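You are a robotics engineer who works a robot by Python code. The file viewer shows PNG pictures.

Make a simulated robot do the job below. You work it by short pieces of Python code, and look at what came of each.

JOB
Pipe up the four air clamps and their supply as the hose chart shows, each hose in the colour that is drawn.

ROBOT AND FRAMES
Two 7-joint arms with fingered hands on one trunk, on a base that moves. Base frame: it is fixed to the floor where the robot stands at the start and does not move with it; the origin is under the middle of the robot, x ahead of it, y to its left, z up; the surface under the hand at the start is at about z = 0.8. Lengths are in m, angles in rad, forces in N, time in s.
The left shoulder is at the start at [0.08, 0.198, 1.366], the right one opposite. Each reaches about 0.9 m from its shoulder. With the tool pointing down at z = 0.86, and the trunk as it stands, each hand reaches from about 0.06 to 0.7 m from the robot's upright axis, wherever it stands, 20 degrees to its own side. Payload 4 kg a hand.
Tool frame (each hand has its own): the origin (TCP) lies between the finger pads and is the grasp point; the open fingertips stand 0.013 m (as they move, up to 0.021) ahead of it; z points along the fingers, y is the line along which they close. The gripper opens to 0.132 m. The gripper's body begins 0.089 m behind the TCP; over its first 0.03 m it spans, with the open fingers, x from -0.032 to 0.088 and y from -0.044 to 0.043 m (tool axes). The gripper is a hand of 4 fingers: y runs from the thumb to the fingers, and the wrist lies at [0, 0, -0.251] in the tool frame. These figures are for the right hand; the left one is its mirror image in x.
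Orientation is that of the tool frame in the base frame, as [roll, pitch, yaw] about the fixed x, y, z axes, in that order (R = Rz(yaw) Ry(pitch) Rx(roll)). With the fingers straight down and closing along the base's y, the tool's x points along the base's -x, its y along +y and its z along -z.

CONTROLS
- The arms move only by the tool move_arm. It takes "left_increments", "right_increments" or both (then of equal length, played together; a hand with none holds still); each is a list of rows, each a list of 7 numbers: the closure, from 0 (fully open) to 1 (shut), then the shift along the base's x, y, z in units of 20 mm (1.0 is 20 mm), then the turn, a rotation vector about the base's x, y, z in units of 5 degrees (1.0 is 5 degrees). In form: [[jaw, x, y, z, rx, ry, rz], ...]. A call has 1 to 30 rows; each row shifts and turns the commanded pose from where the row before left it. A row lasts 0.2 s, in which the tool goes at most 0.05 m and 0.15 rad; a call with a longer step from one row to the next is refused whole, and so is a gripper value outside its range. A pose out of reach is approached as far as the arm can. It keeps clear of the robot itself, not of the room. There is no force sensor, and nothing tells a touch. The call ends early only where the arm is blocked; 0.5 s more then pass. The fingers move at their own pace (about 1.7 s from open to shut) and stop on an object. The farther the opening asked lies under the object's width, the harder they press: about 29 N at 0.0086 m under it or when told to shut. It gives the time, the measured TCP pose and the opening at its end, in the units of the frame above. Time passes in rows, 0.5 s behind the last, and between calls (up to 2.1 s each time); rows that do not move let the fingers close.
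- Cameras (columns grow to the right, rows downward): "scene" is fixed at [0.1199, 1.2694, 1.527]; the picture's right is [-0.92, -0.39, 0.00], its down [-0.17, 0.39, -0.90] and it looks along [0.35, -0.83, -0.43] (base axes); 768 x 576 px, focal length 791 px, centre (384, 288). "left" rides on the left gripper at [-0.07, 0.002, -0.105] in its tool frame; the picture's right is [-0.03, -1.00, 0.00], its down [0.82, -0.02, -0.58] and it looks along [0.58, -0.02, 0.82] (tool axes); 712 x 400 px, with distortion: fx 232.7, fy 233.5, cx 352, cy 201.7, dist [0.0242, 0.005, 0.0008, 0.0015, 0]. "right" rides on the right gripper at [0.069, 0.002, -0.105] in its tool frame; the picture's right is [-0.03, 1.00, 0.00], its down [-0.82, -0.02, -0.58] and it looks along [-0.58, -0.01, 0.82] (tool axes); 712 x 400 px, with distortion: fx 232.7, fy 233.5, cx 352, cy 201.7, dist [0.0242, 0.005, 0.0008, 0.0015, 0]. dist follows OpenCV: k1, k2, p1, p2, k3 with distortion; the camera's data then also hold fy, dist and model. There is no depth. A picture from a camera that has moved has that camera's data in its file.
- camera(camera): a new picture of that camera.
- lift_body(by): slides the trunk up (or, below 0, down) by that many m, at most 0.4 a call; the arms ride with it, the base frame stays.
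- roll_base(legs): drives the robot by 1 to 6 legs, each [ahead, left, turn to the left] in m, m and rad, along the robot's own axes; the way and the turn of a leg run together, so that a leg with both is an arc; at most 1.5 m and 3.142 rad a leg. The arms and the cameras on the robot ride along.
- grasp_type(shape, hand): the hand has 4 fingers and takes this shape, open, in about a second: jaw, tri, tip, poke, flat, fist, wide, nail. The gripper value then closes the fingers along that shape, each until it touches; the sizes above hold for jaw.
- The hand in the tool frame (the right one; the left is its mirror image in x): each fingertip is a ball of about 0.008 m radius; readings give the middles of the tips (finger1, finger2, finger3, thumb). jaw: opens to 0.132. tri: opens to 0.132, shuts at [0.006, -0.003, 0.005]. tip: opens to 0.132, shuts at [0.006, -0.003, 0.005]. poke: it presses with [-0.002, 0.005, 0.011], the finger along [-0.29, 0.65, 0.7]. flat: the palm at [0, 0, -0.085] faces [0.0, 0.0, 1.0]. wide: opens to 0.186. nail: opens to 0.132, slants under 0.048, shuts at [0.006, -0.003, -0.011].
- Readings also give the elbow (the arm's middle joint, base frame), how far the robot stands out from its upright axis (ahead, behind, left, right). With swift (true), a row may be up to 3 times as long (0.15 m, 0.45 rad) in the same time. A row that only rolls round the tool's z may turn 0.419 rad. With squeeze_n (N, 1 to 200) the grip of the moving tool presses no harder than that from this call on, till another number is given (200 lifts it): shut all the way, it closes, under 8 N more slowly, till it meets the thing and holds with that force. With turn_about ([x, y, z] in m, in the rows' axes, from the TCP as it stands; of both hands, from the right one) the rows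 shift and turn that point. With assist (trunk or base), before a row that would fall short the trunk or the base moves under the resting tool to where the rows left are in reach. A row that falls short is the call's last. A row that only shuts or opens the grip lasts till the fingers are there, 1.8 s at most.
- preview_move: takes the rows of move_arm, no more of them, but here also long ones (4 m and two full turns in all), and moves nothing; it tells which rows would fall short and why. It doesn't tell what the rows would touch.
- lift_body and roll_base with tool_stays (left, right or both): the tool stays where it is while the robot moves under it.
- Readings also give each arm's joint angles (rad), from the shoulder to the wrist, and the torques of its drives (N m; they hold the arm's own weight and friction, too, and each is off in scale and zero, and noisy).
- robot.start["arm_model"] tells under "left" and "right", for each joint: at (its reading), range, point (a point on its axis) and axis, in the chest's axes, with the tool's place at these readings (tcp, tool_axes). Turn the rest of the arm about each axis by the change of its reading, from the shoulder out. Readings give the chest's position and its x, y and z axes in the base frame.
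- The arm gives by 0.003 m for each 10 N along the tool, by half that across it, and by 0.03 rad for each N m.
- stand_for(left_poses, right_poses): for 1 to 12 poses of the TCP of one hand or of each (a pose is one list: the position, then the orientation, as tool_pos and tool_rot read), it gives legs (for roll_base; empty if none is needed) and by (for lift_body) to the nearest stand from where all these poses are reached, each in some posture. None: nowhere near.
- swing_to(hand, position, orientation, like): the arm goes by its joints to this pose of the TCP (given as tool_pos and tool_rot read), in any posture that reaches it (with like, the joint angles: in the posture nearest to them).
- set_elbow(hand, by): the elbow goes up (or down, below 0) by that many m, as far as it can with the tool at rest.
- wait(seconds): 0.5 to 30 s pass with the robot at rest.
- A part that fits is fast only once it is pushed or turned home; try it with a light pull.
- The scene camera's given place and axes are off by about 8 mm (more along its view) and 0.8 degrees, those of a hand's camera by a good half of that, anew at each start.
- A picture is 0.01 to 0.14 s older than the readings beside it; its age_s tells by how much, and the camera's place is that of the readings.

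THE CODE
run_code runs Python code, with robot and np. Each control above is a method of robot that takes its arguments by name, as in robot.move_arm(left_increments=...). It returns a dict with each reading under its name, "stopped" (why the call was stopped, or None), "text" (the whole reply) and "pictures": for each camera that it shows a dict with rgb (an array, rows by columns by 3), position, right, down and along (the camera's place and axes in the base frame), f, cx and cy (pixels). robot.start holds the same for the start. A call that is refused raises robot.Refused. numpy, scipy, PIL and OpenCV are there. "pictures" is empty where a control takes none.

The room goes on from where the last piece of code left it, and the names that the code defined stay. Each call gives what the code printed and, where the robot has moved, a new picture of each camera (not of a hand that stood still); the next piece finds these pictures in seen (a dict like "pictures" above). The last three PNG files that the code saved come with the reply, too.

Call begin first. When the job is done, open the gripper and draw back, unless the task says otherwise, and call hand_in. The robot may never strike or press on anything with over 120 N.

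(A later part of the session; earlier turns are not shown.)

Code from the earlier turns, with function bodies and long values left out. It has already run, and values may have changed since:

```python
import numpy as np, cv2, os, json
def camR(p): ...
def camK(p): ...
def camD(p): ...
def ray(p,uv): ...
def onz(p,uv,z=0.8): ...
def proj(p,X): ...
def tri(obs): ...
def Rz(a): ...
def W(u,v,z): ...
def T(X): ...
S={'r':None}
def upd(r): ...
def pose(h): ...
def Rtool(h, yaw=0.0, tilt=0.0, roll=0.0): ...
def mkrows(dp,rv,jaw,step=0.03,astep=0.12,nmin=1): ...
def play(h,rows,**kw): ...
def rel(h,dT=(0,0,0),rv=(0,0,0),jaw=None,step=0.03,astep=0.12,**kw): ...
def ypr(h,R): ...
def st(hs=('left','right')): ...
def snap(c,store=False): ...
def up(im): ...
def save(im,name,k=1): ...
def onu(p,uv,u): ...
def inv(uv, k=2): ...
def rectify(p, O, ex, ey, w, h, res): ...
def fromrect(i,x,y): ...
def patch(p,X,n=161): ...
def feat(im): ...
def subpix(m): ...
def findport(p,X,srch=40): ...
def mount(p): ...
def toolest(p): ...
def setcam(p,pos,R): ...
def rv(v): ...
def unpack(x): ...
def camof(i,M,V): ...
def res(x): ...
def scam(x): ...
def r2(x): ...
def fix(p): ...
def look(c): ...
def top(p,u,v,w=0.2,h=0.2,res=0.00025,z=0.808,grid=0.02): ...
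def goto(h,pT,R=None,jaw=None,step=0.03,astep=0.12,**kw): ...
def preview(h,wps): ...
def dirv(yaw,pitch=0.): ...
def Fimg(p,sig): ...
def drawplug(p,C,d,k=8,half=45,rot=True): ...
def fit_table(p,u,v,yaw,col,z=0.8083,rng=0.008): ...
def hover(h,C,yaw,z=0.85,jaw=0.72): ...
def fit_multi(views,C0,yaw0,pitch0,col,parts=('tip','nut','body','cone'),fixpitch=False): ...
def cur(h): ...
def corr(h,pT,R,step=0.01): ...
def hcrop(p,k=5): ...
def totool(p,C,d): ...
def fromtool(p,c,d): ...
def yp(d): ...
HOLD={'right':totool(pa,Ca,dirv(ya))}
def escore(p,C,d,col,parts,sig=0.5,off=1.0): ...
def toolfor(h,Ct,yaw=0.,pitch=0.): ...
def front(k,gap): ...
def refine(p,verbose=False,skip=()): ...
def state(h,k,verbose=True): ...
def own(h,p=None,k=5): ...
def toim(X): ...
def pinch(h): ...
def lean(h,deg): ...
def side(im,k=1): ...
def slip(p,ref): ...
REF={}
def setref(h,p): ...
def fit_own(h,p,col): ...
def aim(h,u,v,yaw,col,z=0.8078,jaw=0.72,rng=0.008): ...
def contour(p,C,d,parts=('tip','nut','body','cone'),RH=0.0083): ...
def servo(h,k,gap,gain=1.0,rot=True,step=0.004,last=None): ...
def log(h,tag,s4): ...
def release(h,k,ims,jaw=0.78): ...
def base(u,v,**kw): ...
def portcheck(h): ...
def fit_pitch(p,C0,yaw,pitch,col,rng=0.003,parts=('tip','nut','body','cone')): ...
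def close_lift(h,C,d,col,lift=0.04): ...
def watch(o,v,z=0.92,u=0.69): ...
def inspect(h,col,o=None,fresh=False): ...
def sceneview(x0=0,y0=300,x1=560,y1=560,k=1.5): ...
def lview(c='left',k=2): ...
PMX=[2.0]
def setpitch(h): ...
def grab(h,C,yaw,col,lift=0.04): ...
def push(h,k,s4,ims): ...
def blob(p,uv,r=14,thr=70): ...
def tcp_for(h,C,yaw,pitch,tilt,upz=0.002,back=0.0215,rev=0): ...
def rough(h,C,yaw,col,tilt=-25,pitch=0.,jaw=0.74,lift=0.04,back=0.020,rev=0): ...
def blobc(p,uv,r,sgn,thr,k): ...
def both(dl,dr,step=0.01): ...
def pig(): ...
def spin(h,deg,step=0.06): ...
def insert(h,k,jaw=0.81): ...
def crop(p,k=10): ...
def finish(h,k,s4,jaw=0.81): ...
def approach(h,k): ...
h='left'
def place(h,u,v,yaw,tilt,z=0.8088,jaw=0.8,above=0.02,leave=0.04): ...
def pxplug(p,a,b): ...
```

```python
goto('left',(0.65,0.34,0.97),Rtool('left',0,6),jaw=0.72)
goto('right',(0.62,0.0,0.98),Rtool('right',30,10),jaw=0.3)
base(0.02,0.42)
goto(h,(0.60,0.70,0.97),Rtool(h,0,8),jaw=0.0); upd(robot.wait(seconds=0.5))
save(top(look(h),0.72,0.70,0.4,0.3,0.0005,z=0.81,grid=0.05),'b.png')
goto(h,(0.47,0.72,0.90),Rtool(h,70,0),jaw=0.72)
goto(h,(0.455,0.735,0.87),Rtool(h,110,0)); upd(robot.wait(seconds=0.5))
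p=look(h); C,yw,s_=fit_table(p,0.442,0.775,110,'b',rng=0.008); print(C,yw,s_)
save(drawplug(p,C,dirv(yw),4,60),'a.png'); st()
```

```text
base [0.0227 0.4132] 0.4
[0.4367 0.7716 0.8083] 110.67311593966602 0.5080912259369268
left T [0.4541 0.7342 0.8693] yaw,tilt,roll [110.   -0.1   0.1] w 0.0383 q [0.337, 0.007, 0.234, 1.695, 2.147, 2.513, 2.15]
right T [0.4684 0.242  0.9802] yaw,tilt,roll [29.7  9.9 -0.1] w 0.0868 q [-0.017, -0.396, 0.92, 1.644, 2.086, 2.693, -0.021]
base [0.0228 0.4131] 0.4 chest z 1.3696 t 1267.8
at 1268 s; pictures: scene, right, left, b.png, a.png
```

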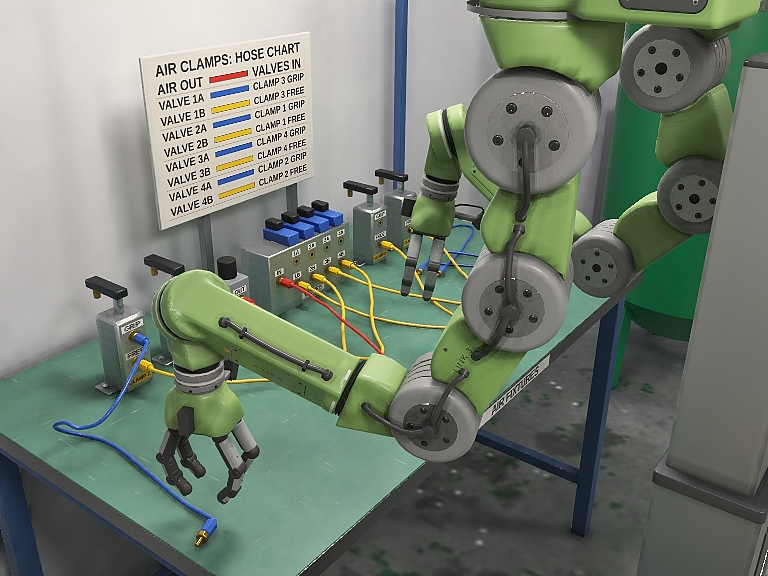

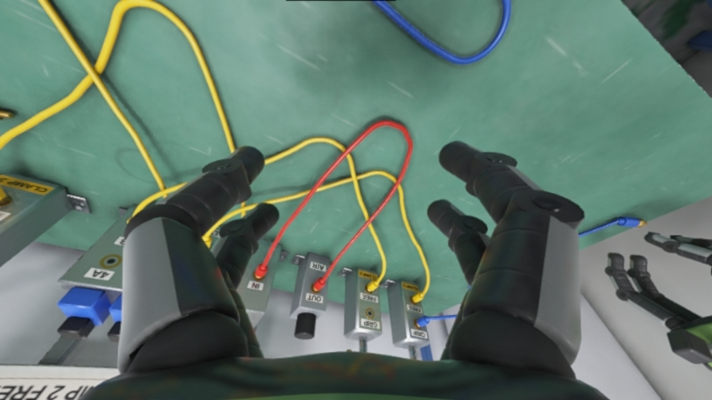

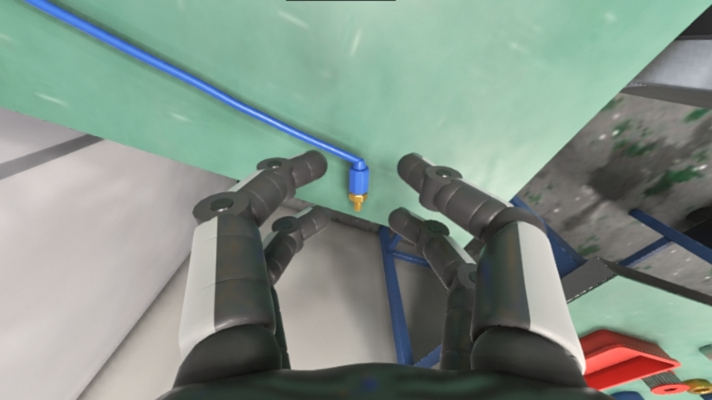

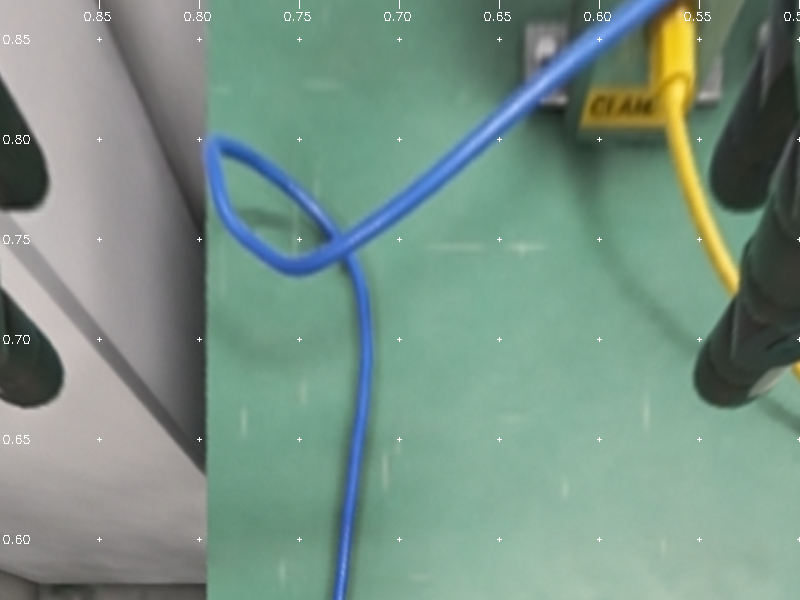

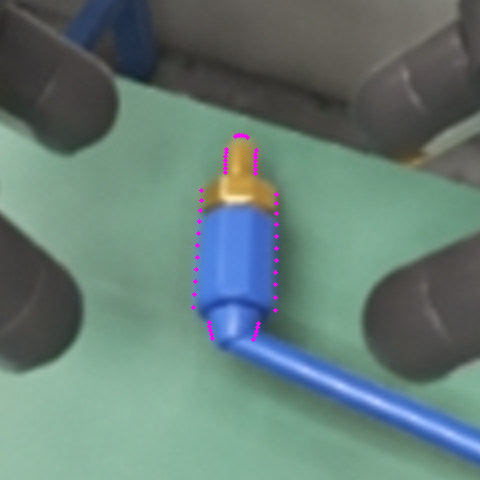

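```python
goto(h,(0.46,0.74,0.89),Rtool(h,20,0))
goto(h,(0.44,0.76,0.88),Rtool(h,-69,-10))
im=rough(h,C,yw,'b',tilt=-20,jaw=0.78,lift=0.025,back=0.018,rev=-180); save(im,'a.png'); st(h)
```

```text
fit [0.4404 0.7732 0.8083] 110.8 0.57
at [0.4415 0.7699 0.8213] want [0.4414 0.7706 0.8202]
[[-0.0177, 0.0047, 0.0039], [0.0182, 0.0132, 0.0035], [0.0186, -0.0112, 0.0035], [-0.0194, -0.004, 0.0031]]
left T [0.4413 0.7705 0.8434] yaw,tilt,roll [-69.5 -20.1   0. ] w 0.0047 q [0.211, -0.213, 0.658, 1.283, 2.009, 2.203, -0.703]
base [0.0228 0.4131] 0.4 chest z 1.3696 t 1281.6
at 1282 s; pictures: scene, left, a.png
```

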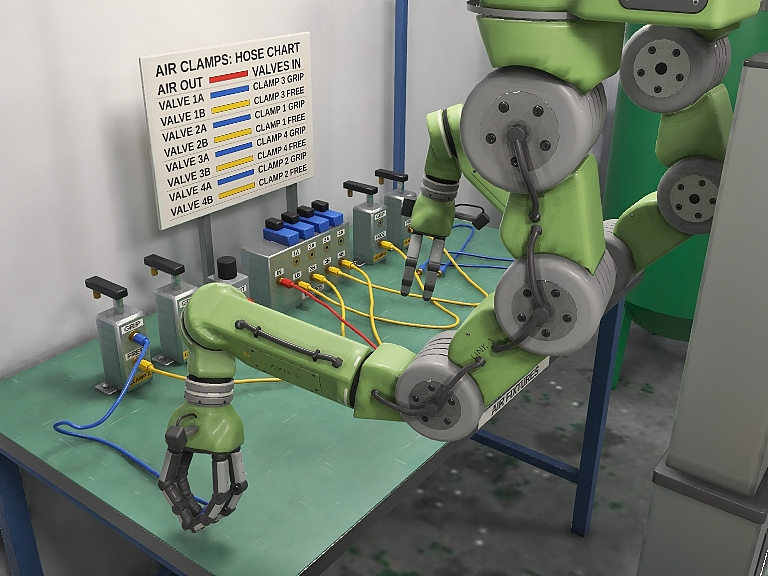

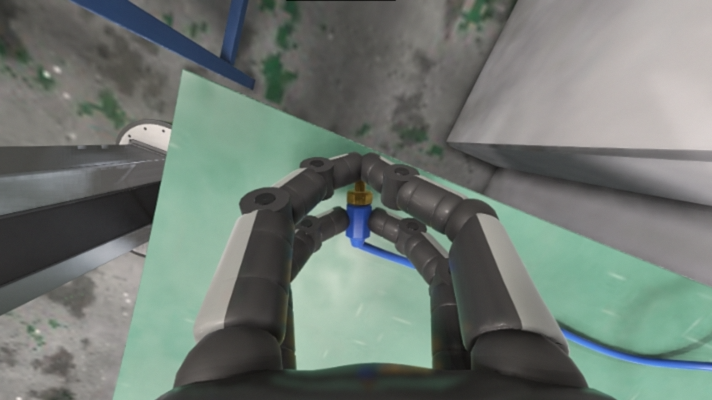

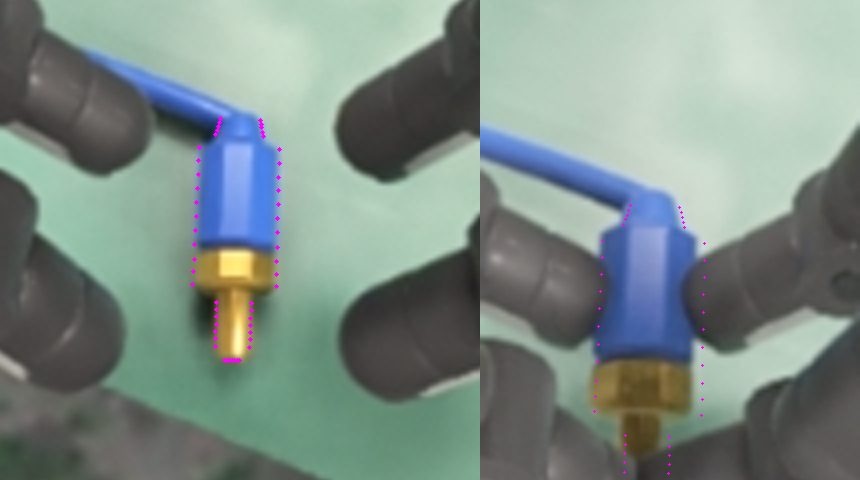

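```python
goto(h,(0.42,0.68,0.85),Rtool(h,-30,-20),step=0.015)
goto(h,(0.39,0.56,0.85),Rtool(h,20,-20),step=0.015)
save(sceneview(0,280,460,576,2),'a.png'); st(h)
```

```text
left T [0.3907 0.5589 0.8483] yaw,tilt,roll [ 20.  -20.3  -0.3] w 0.0047 q [-0.054, -0.265, 0.719, 1.225, 2.176, 2.663, 0.887]
base [0.0228 0.4131] 0.4 chest z 1.3862 t 1285.9
at 1286 s; pictures: scene, left, a.png
```

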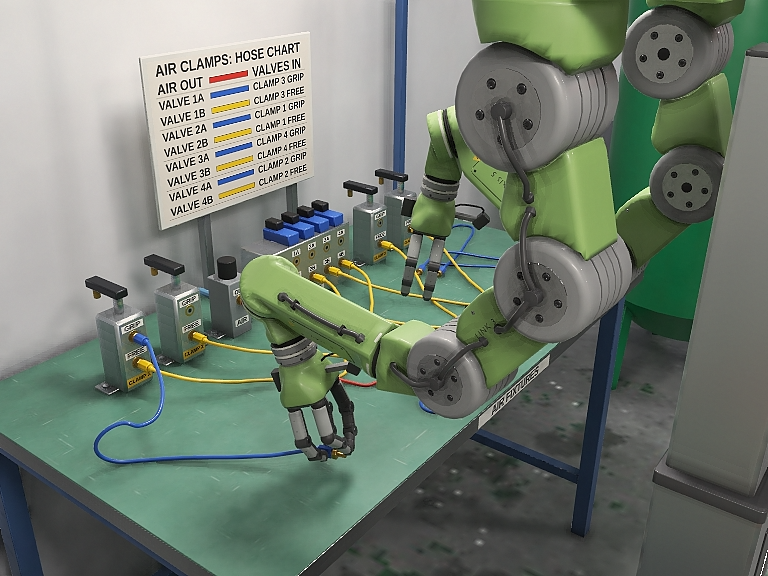

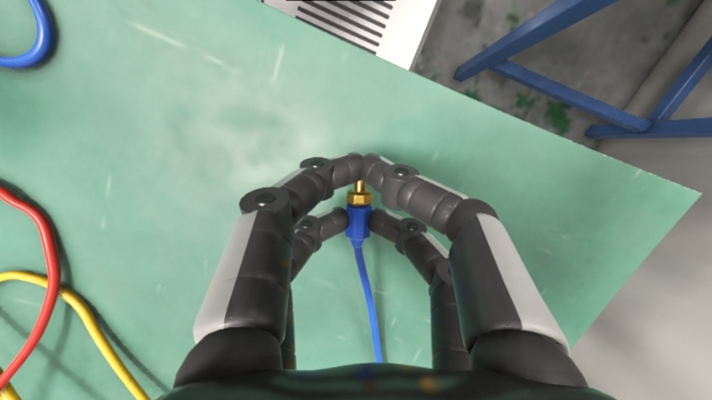

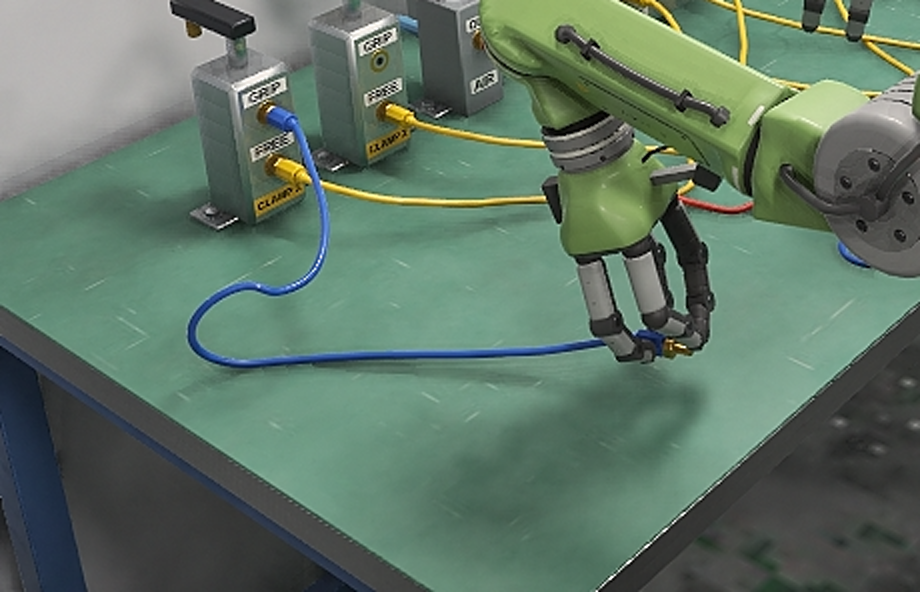

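```python
Cn=np.array([0.405,0.44])
place(h,Cn[0],Cn[1],48,-20,z=0.8092,jaw=0.76,above=0.025)
p=look(h); C,yw,s_=fit_table(p,Cn[0],Cn[1],-132,'b',rng=0.008); print(C,yw,s_)
save(drawplug(p,C,dirv(yw),4,60),'b.png'); st(h)
```

```text
set down at [0.4069 0.4412 0.8231] want [0.4074 0.4424 0.8222] [0.37, 8.01, 8.01, 5.57, 0.69, 0.39, 0.07]
[0.4098 0.4368 0.8083] -127.4569283609218 0.4828428060125638
left T [0.4058 0.441  0.8623] yaw,tilt,roll [ 47.8 -19.9  -0.2] w 0.0319 q [-0.284, -0.098, 0.417, 1.517, 2.424, 2.592, 1.735]
base [0.0228 0.4131] 0.4 chest z 1.3697 t 1294.2
at 1294 s; pictures: scene, left, b.png
```

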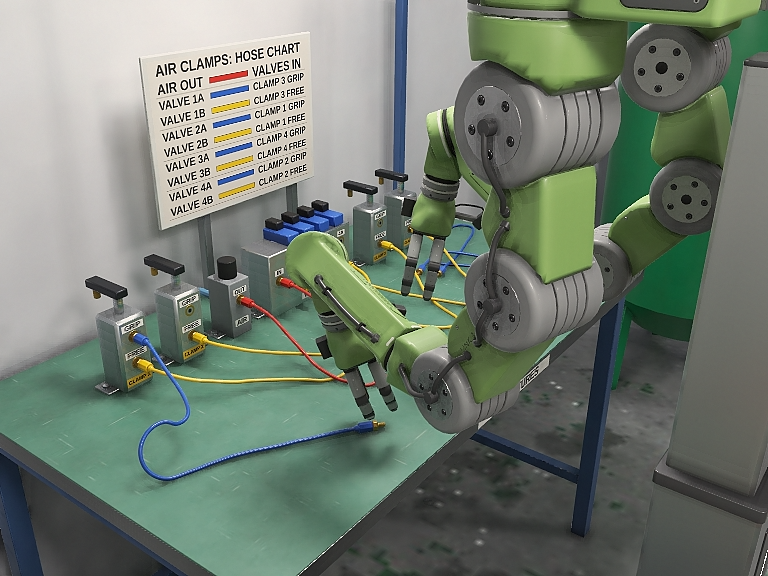

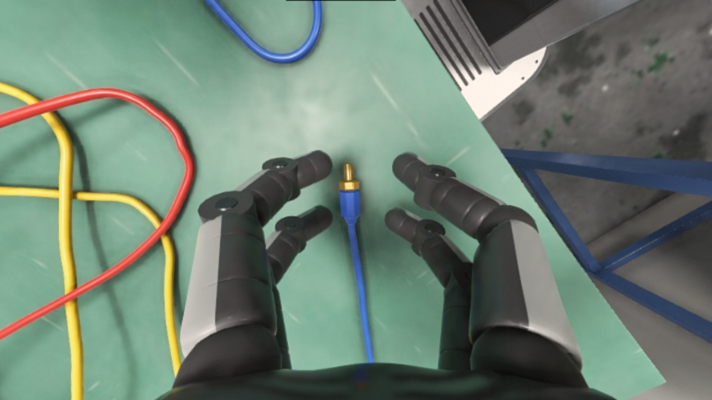

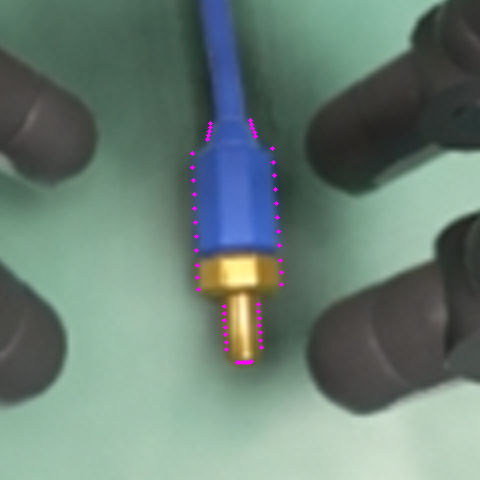

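```python
goto(h,(0.43,0.47,0.91),Rtool(h,0,0))
base(0.0,0.27)
goto(h,(0.435,0.47,0.90),Rtool(h,-100,0))
C,yw,s_,im1=aim(h,C[0],C[1],yw,'b',jaw=0.74)
save(im1,'b.png'); assert s_>0.3
im2=grab(h,C,yw,'b'); save(im2,'a.png'); st(h)
```

```text
base [0.0011 0.2627] 0.5
fit [0.412  0.4346 0.8078] -127.9 0.47
fit [0.4113 0.4335 0.8078] -127.7 0.46
grasp at [0.4364 0.4658 0.814 ] want [0.436  0.4655]
hold (array([ 0.0412, -0.0023,  0.0048]), array([ 0.9997, -0.0049, -0.022 ])) 0.3 [[-0.0176, 0.0085, 0.0018], [0.018, 0.0115, 0.003], [0.0183, -0.0132, 0.003], [-0.019, -0.0091, 0.0017]]
left T [0.4367 0.4657 0.8526] yaw,tilt,roll [-127.9   -0.     0. ] w 0.0163 q [0.0, -0.433, 0.984, 1.175, 2.402, 2.138, -1.405]
base [0.0012 0.2629] 0.5 chest z 1.3702 t 1310.2
at 1310 s; pictures: scene, right, left, b.png, a.png
```

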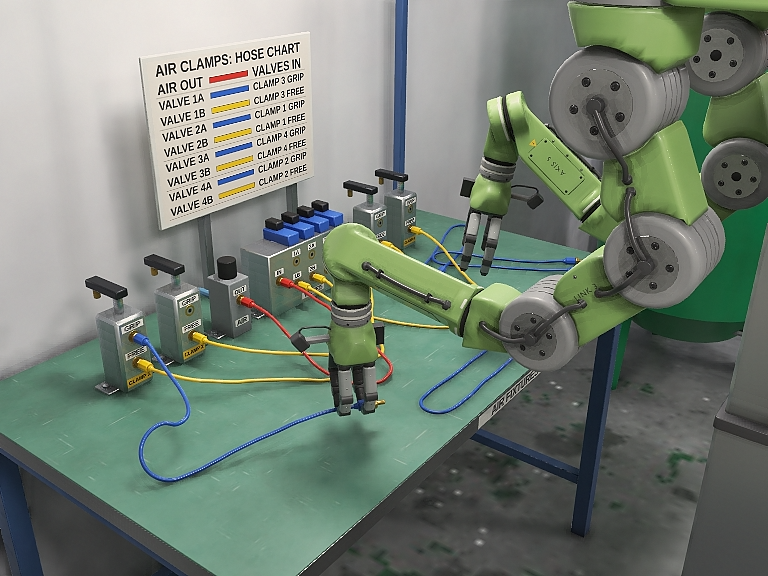

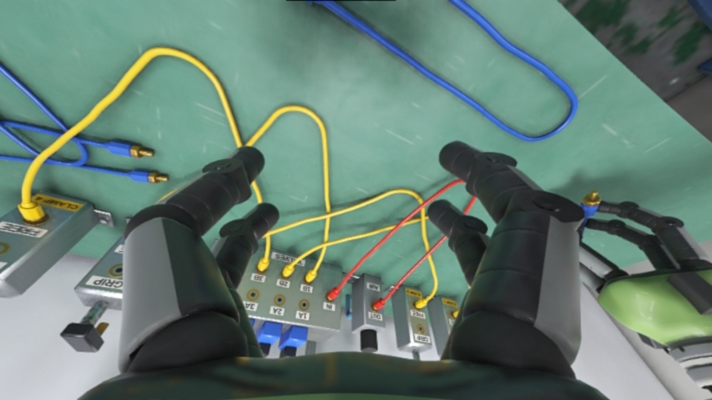

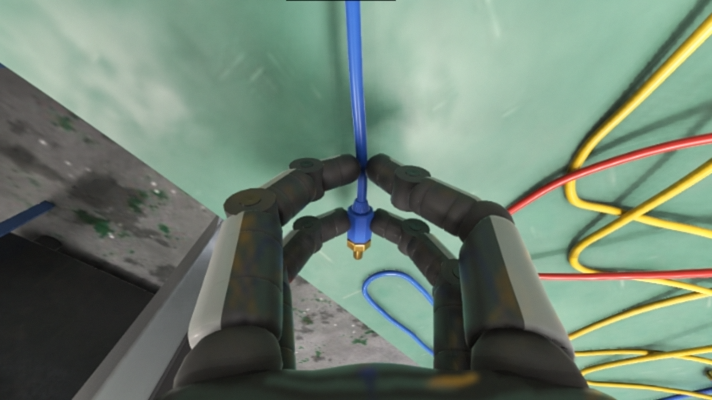

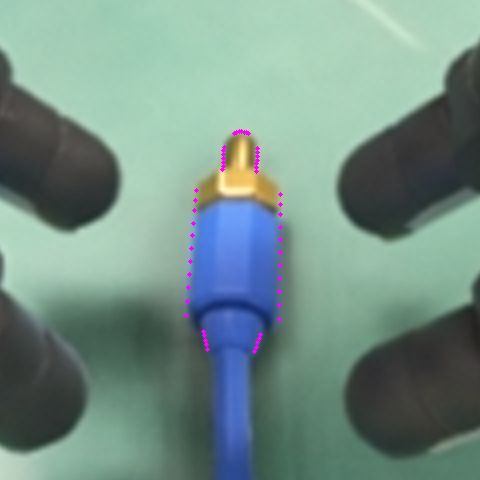

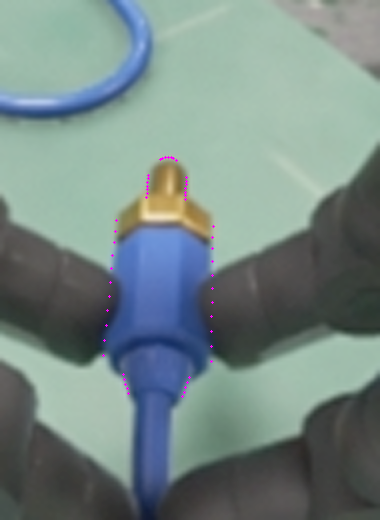

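```python
goto('right',(0.45,-0.03,0.98),Rtool('right',30,10))
goto(h,(0.44,0.42,0.93),Rtool(h,-120,0),step=0.02)
base(0.02,0.06)
i1=sceneview(0,220,560,520,1.5)
goto(h,(0.52,0.09,0.95),Rtool(h,-95,0),step=0.015)
save(np.vstack([i1,sceneview(0,220,560,520,1.5)]),'a.png'); st(); print(S['r'][h+'_joint torques'],slip(look(h),REF[h]))
```

```text
base [0.0201 0.0539] 0.1
left T [0.5201 0.0898 0.9504] yaw,tilt,roll [-95.2  -0.1  -0.1] w 0.0163 q [-0.372, 0.017, 0.857, 1.077, 2.117, 2.55, -0.747]
right T [ 0.4675 -0.2413  0.977 ] yaw,tilt,roll [29.9 10.1  0.1] w 0.0869 q [0.354, -0.33, 0.948, 1.511, 2.15, 2.691, -0.372]
base [0.0202 0.054 ] 0.1 chest z 1.3706 t 1324.3
[0.56, 10.94, 10.42, 5.3, 0.2, -0.43, 0.01] [0.   0.   0.84]
at 1324 s; pictures: scene, right, left, a.png
```

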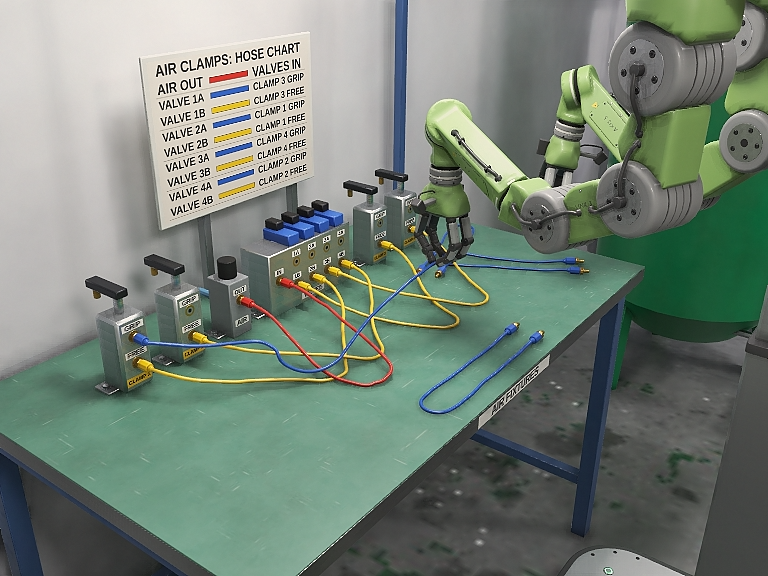

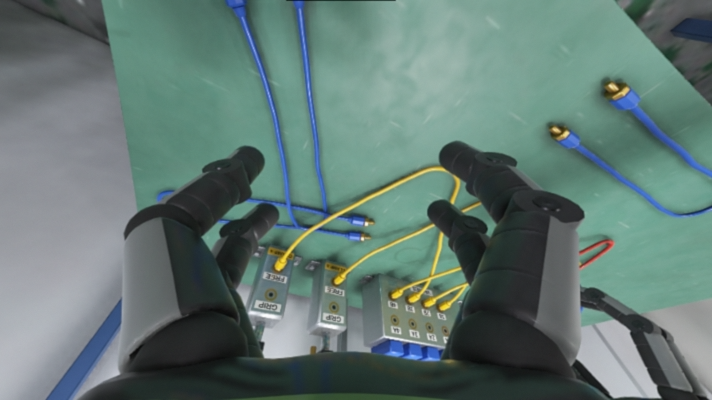

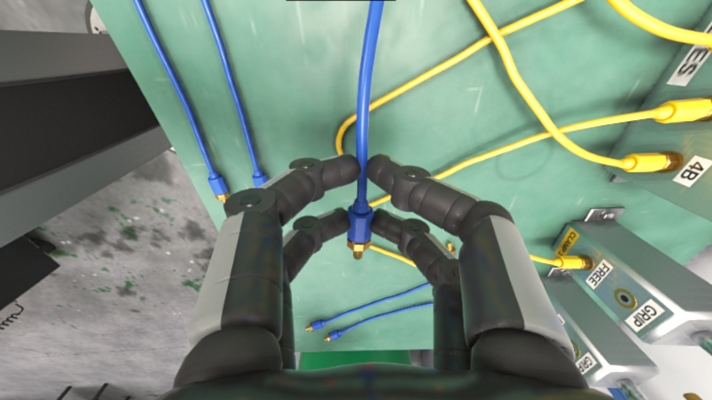

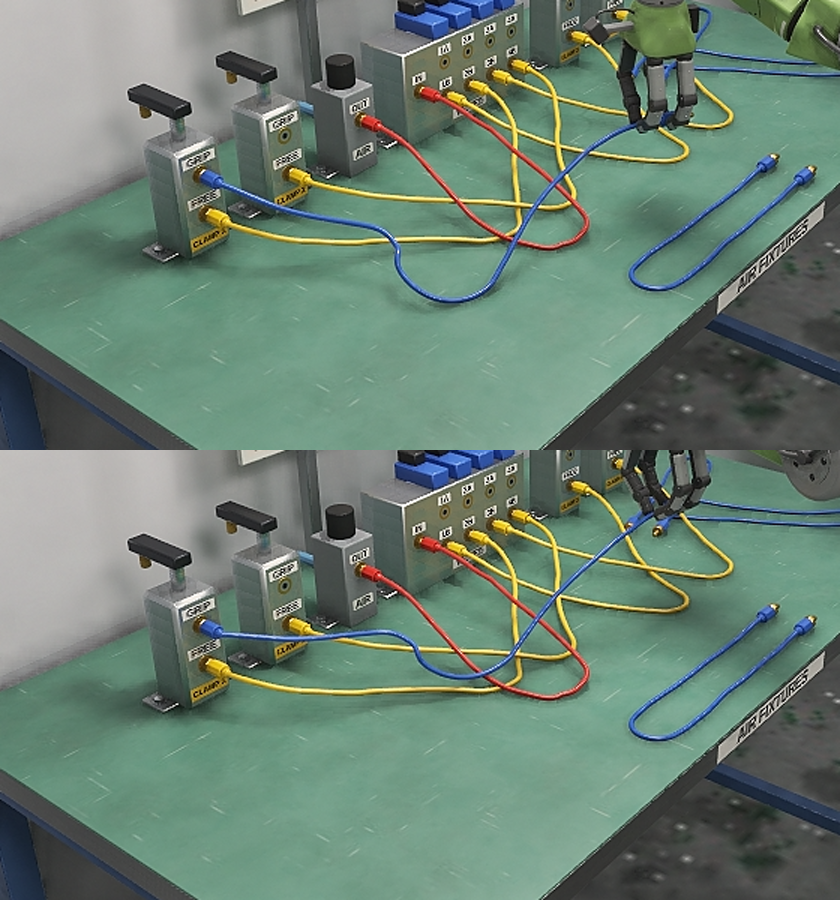

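```python
goto(h,(0.50,0.14,0.94),Rtool(h,-25,0),step=0.02)
base(0.167,0.06)
goto(h,(0.65,0.14,0.935),Rtool(h,0,0),step=0.02)
watch('right',0.14,z=0.905,u=0.68)
save(inspect(h,'b'),'a.png'); st()
```

```text
base [0.1664 0.0617] 0.2
inspect: tip change mm [ 2.3 -6.8  2.2] yaw,pitch [0.2 1. ] -> -10.4 16.0 score 0.31 slip [-0.2  -0.3   0.83]
hold (array([0.0443, 0.0022, 0.0059]), array([ 0.9449,  0.1718, -0.2785]))
left T [0.6478 0.1405 0.9359] yaw,tilt,roll [-0.1 -0.2  0. ] w 0.0161 q [-0.29, 0.01, 0.613, 1.403, 1.958, 2.74, 0.67]
right T [0.6783 0.0007 0.9055] yaw,tilt,roll [89.8 15.2  0.3] w 0.0869 q [-0.161, 0.049, 0.571, 1.271, 2.555, 2.327, -0.611]
base [0.1664 0.0617] 0.2 chest z 1.3699 t 1338.9
at 1339 s; pictures: scene, right, left, a.png
```

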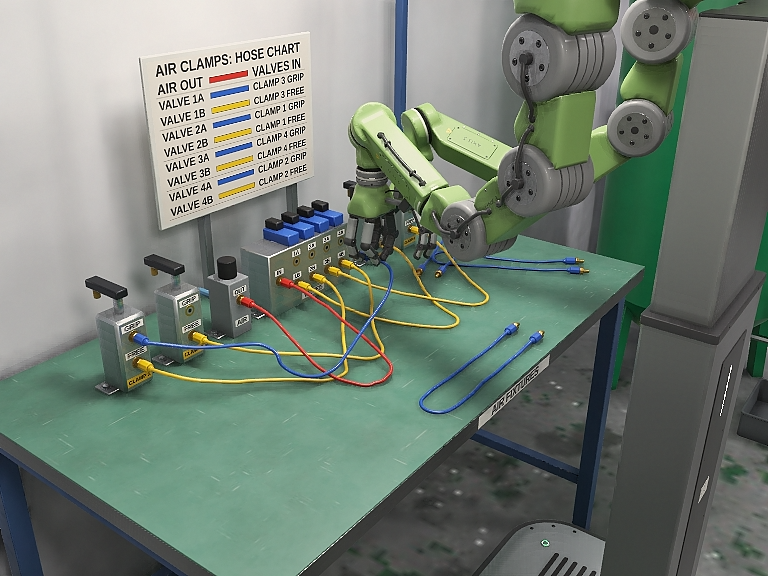

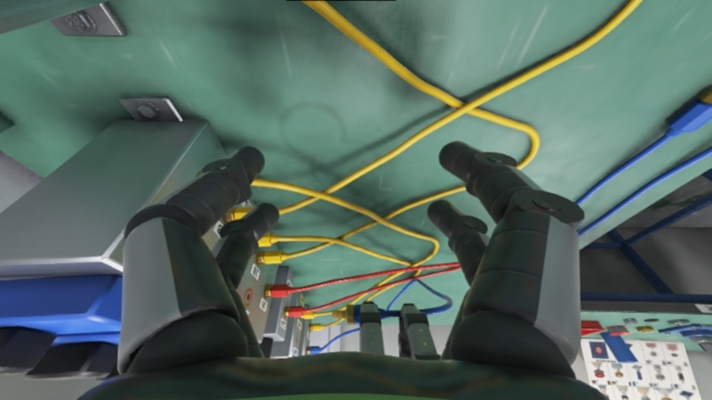

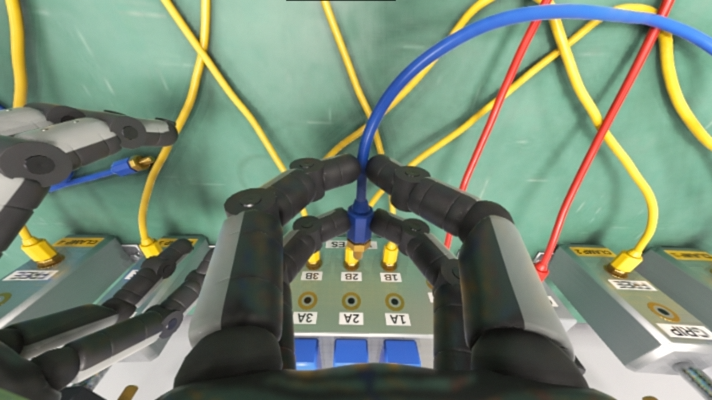

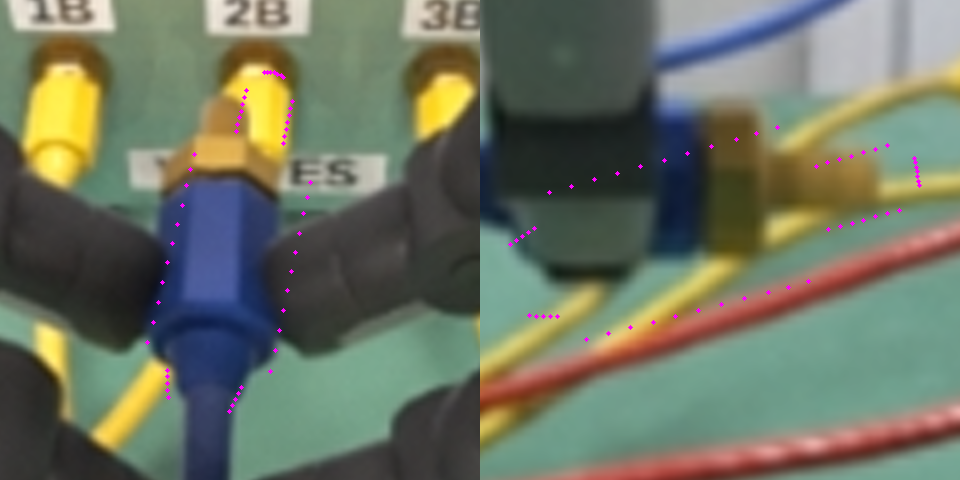

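```python
HOLD[h]=(np.array([0.0405,-0.0023,0.0046]),np.array([0.9997,-0.0049,-0.022]))
rel('right',(0,-0.029,0.0)); goto(h,(0.655,0.111,0.955),Rtool(h,0,0),step=0.01); upd(robot.wait(seconds=0.5))
setref(h,look(h))
save(inspect(h,'b'),'a.png'); st()
```

```text
inspect: tip change mm [-1.6 -0.   0.2] yaw,pitch [0.1 1.7] -> 0.3 -1.2 score 0.3 slip [-0.01  0.    1.  ]
hold (array([ 0.0389, -0.0022,  0.0037]), array([ 0.9995, -0.0094,  0.0288]))
left T [0.6582 0.1133 0.9533] yaw,tilt,roll [-0.2  0.4 -0. ] w 0.016 q [-0.344, 0.04, 0.672, 1.311, 1.988, 2.702, 0.757]
right T [ 0.6782 -0.0275  0.9044] yaw,tilt,roll [89.8 15.2  0.3] w 0.0869 q [-0.094, 0.042, 0.552, 1.286, 2.552, 2.337, -0.684]
base [0.1664 0.0617] 0.2 chest z 1.3775 t 1341.5
at 1341 s; pictures: scene, right, left, a.png
```

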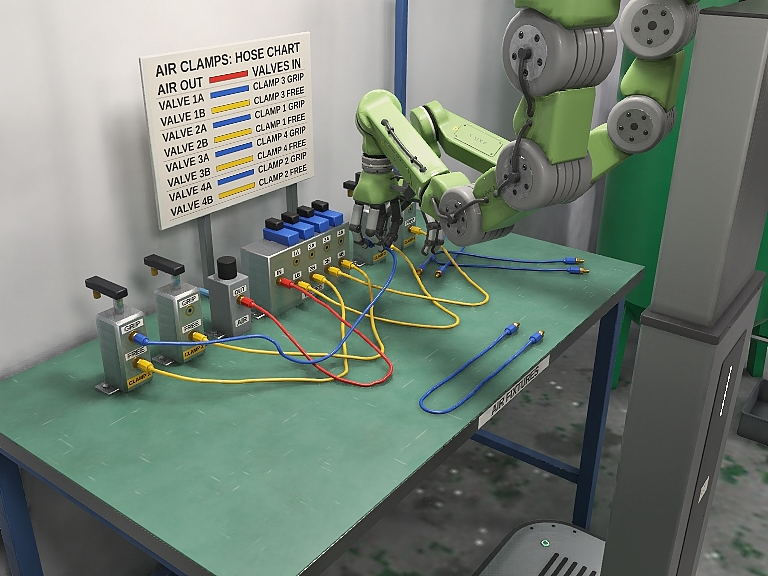

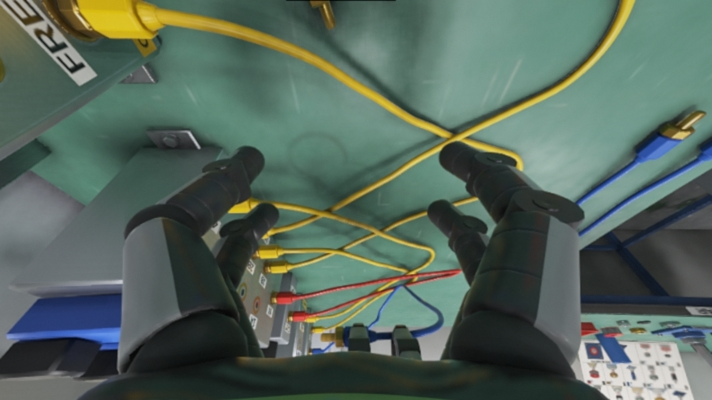

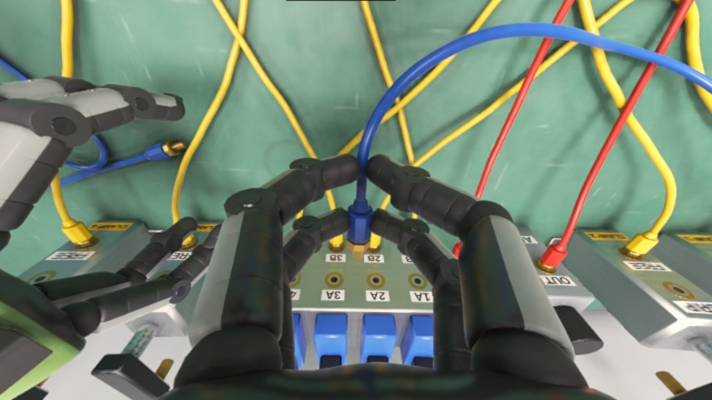

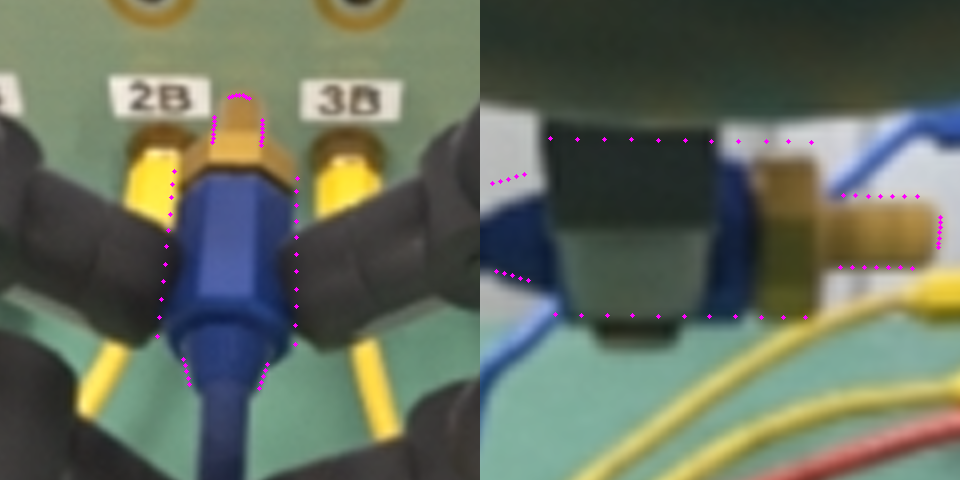

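```python
d_=np.array([0.9995,-0.0094,0.012]); HOLD[h]=(np.array([0.0391,-0.0022,0.0042]),d_/np.linalg.norm(d_))
setref(h,look(h))
rel('right',(-0.03,-0.05,0.05))
PMX[0]=1.0
print(insert(h,'2A',jaw=0.80)); st()
```

```text
way [array([-0.34,  0.13,  0.87]), array([ 0.26, -0.39,  0.81])]
20     tip [-19.7  -0.6  -0.2] yp [-0.2 -0. ] slip [0.21 0.21 0.84] tq 13.13 -0.24
0.012  tip [-12.2  -0.9  -0.4] yp [-0.2 -0. ] slip [-0.1   0.24  0.97] tq 13.55 -0.06
0.006  tip [-6.5  0.8 -0.1] yp [-0.2  0. ] slip [-0.1  -0.01  0.93] tq 13.92 -0.13
0.0025 tip [-2.9  0.9 -0.2] yp [-0.2  0. ] slip [ 0.06 -0.01  0.97] tq 14.26 -0.16
total slip [-0.01  0.17]
['c1:2.1(0.9,-0.9)s-0.0 t15', 'c5:4.1(0.7,-1.1)s-0.4 t17', 'c9:8.2(0.4,-0.8)s-1.0 t19', 'c12:9.9(0.9,-1.2)s-1.2 t21', 'c15:12.8(-0.7,0.5)s-0.8 t20', 'c17:13.5(-1.0,-0.0)s-7.3 t21'] SLIPPING [ 2.35 -7.32  0.69]
False
left T [0.7665 0.1376 0.905 ] yaw,tilt,roll [-0.7  0.2  0. ] w 0.0159 q [-0.232, 0.529, 0.241, 0.997, 2.365, 2.196, 1.016]
right T [ 0.6474 -0.0799  0.951 ] yaw,tilt,roll [89.7 15.2  0.3] w 0.0869 q [0.026, -0.124, 0.789, 1.354, 2.297, 2.69, -1.031]
base [0.1664 0.0617] 0.2 chest z 1.3727 t 1353.8
at 1354 s; pictures: scene, right, left, a.png
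```

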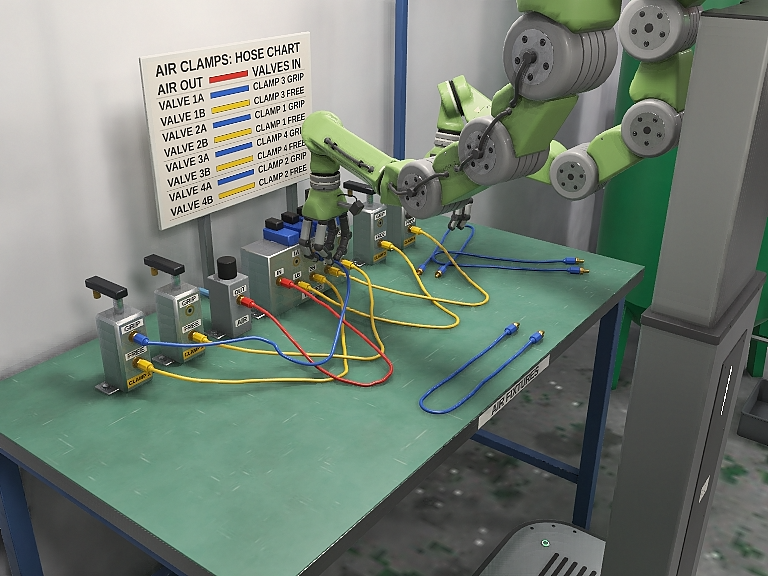

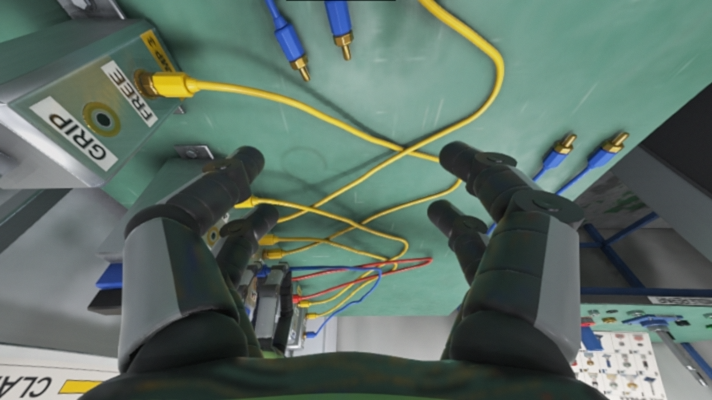

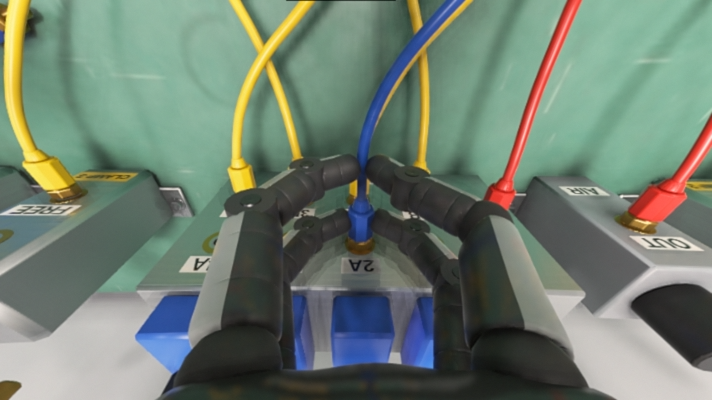

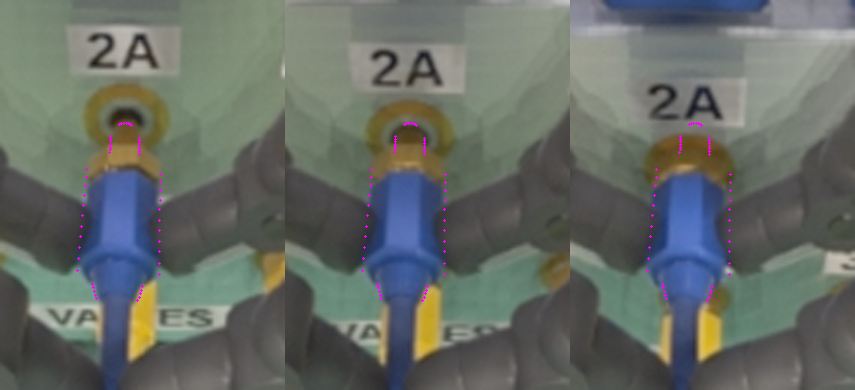

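```python
def confirm(h,k,jaw=0.8):
    s4=state(h,k,False); setref(h,s4[0]); ims=[own(h,s4[0],3)]; L=[]
    def lg(t):
        s=state(h,k,False); L.append('%s:%.1f(%.1f,%.1f) %s t%.0f'%(t,*(s[3]*1000),slip(s[0],REF[h]),S['r'][h+'_joint torques'][1])); return s
    lg('0')
    for i in range(3): rel(h,(0.0025,0,0),step=0.002); s=lg('push')
    d0=s[3][0]; ims.append(own(h,s[0],3))
    rel(h,(-0.0075-0.005,0,0),step=0.002); s=lg('pull'); ims.append(own(h,s[0],3))
    rel(h,(0.004,0,0),step=0.002); print(L)
    ok=d0>0.012 and s[3][0]>d0-0.0034
    if ok: release(h,k,ims,jaw=jaw)
    save(np.hstack(ims),'a.png'); return ok
print(confirm(h,'2A'))
def slip(p,ref):
    # on the plug only: a narrow template round the rear edge of the body, small search window first
    k=4; g=lambda q,r0,r1,c0,c1: cv2.resize(q['rgb'][r0:r1,c0:c1].astype('f4'),None,fx=k,fy=k,interpolation=cv2.INTER_CUBIC)
    c=ref['c_rear']; x,y=int(c[0]),int(c[1])
    t=g(ref,y-7,y+13,x-9,x+10); im=g(p,y-15,y+21,x-15,x+16)
    M=cv2.matchTemplate(im,t,cv2.TM_CCOEFF_NORMED); yy,xx=np.mgrid[:M.shape[0],:M.shape[1]]
    x_,y_,s_=subpix((M-0.012*np.hypot(xx/k-6,yy/k-8)).astype('f4')); return np.round([x_/k-6,y_/k-8,s_],2)
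```

```text
['0:13.3(-1.0,0.2) [-0.01 -0.    1.  ] t20', 'push:13.8(0.0,0.0) [-0.3  -0.13  0.98] t21', 'push:14.3(-0.3,-0.5) [-0.09 -0.36  0.98] t22', 'push:14.0(0.4,-0.8) [-0.11 -0.65  0.96] t24', 'pull:12.7(0.7,1.4) [-0.47  0.54  0.98] t15']
True
at 1362 s; pictures: scene, left, a.png
```

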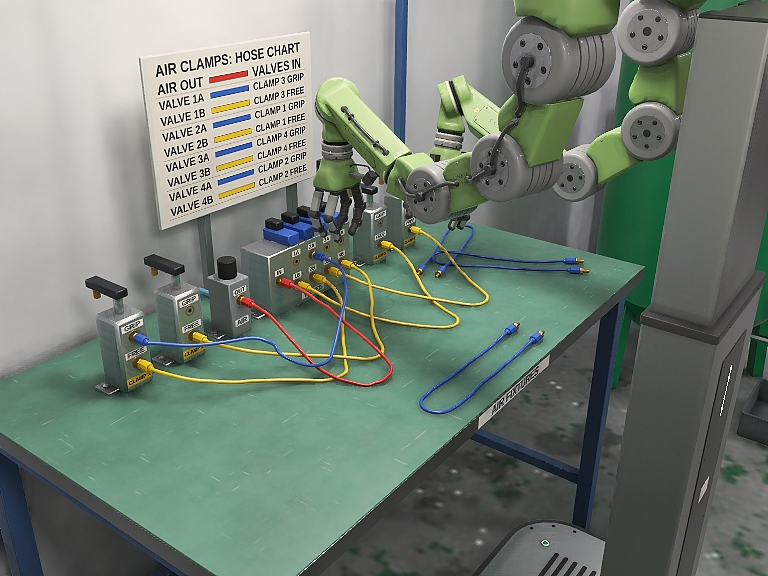

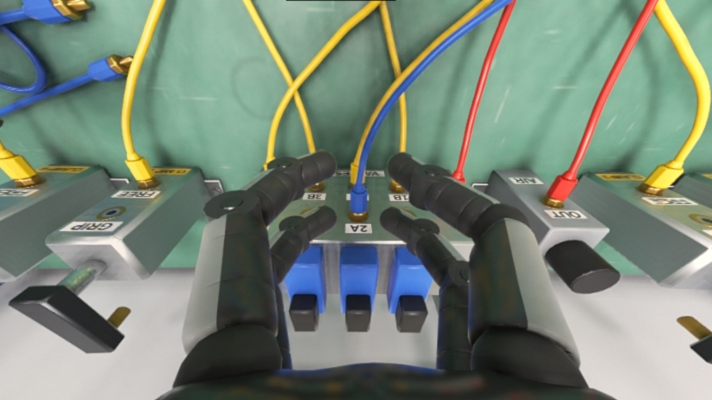

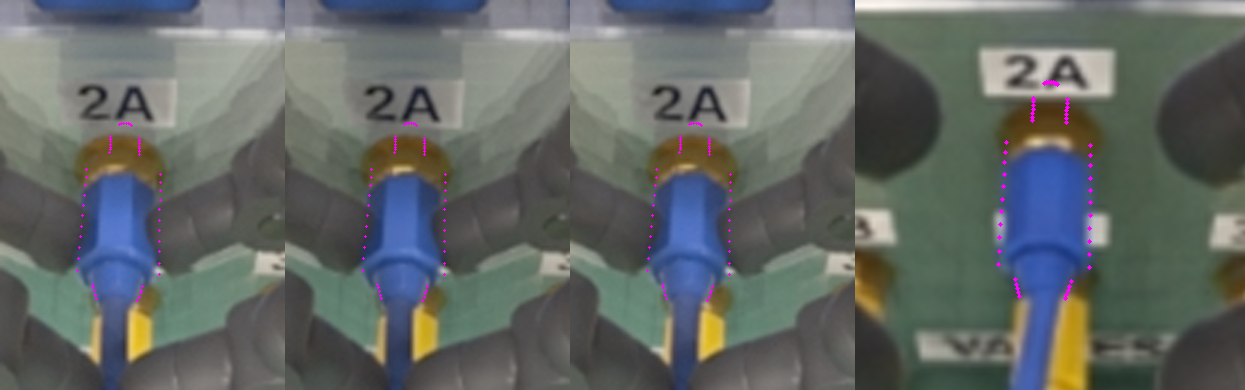

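```python
goto('left',(0.65,0.14,0.975),Rtool('left',0,8),jaw=0.72)
goto('right',(0.62,-0.20,0.98),Rtool('right',30,10),jaw=0.3)
base(-0.03,-0.04)
goto(h,(0.41,0.05,0.90),Rtool(h,-70,0))
C,yw,s_,im1=aim(h,0.398,0.007,-90,'b',jaw=0.74)
save(im1,'b.png'); assert s_>0.3
im2=grab(h,C,yw,'b'); save(im2,'a.png'); st()
```

```text
base [-0.0296 -0.0371] 0.3
fit [0.3993 0.0036 0.8078] -90.6 0.39
fit [0.3996 0.003  0.8078] -90.5 0.31
grasp at [0.4009 0.0434 0.8149] want [0.3999 0.0435]
hold (array([ 0.0402, -0.0015,  0.0048]), array([ 0.9997, -0.0068, -0.022 ])) 0.27 [[-0.018, 0.0085, 0.0019], [0.0181, 0.0124, 0.0033], [0.0177, -0.012, 0.0028], [-0.0174, -0.0084, 0.0021]]
left T [0.3984 0.0424 0.8552] yaw,tilt,roll [-90.4   0.5   0.1] w 0.0141 q [-0.323, -0.223, 0.614, 1.436, 2.306, 2.299, -0.529]
right T [ 0.4269 -0.3018  0.9813] yaw,tilt,roll [30.6 10.  -0.3] w 0.0869 q [0.253, -0.314, 0.918, 1.557, 2.089, 2.742, -0.332]
base [-0.0295 -0.037 ] 0.3 chest z 1.3675 t 1378.5
at 1379 s; pictures: scene, right, left, b.png, a.png
```

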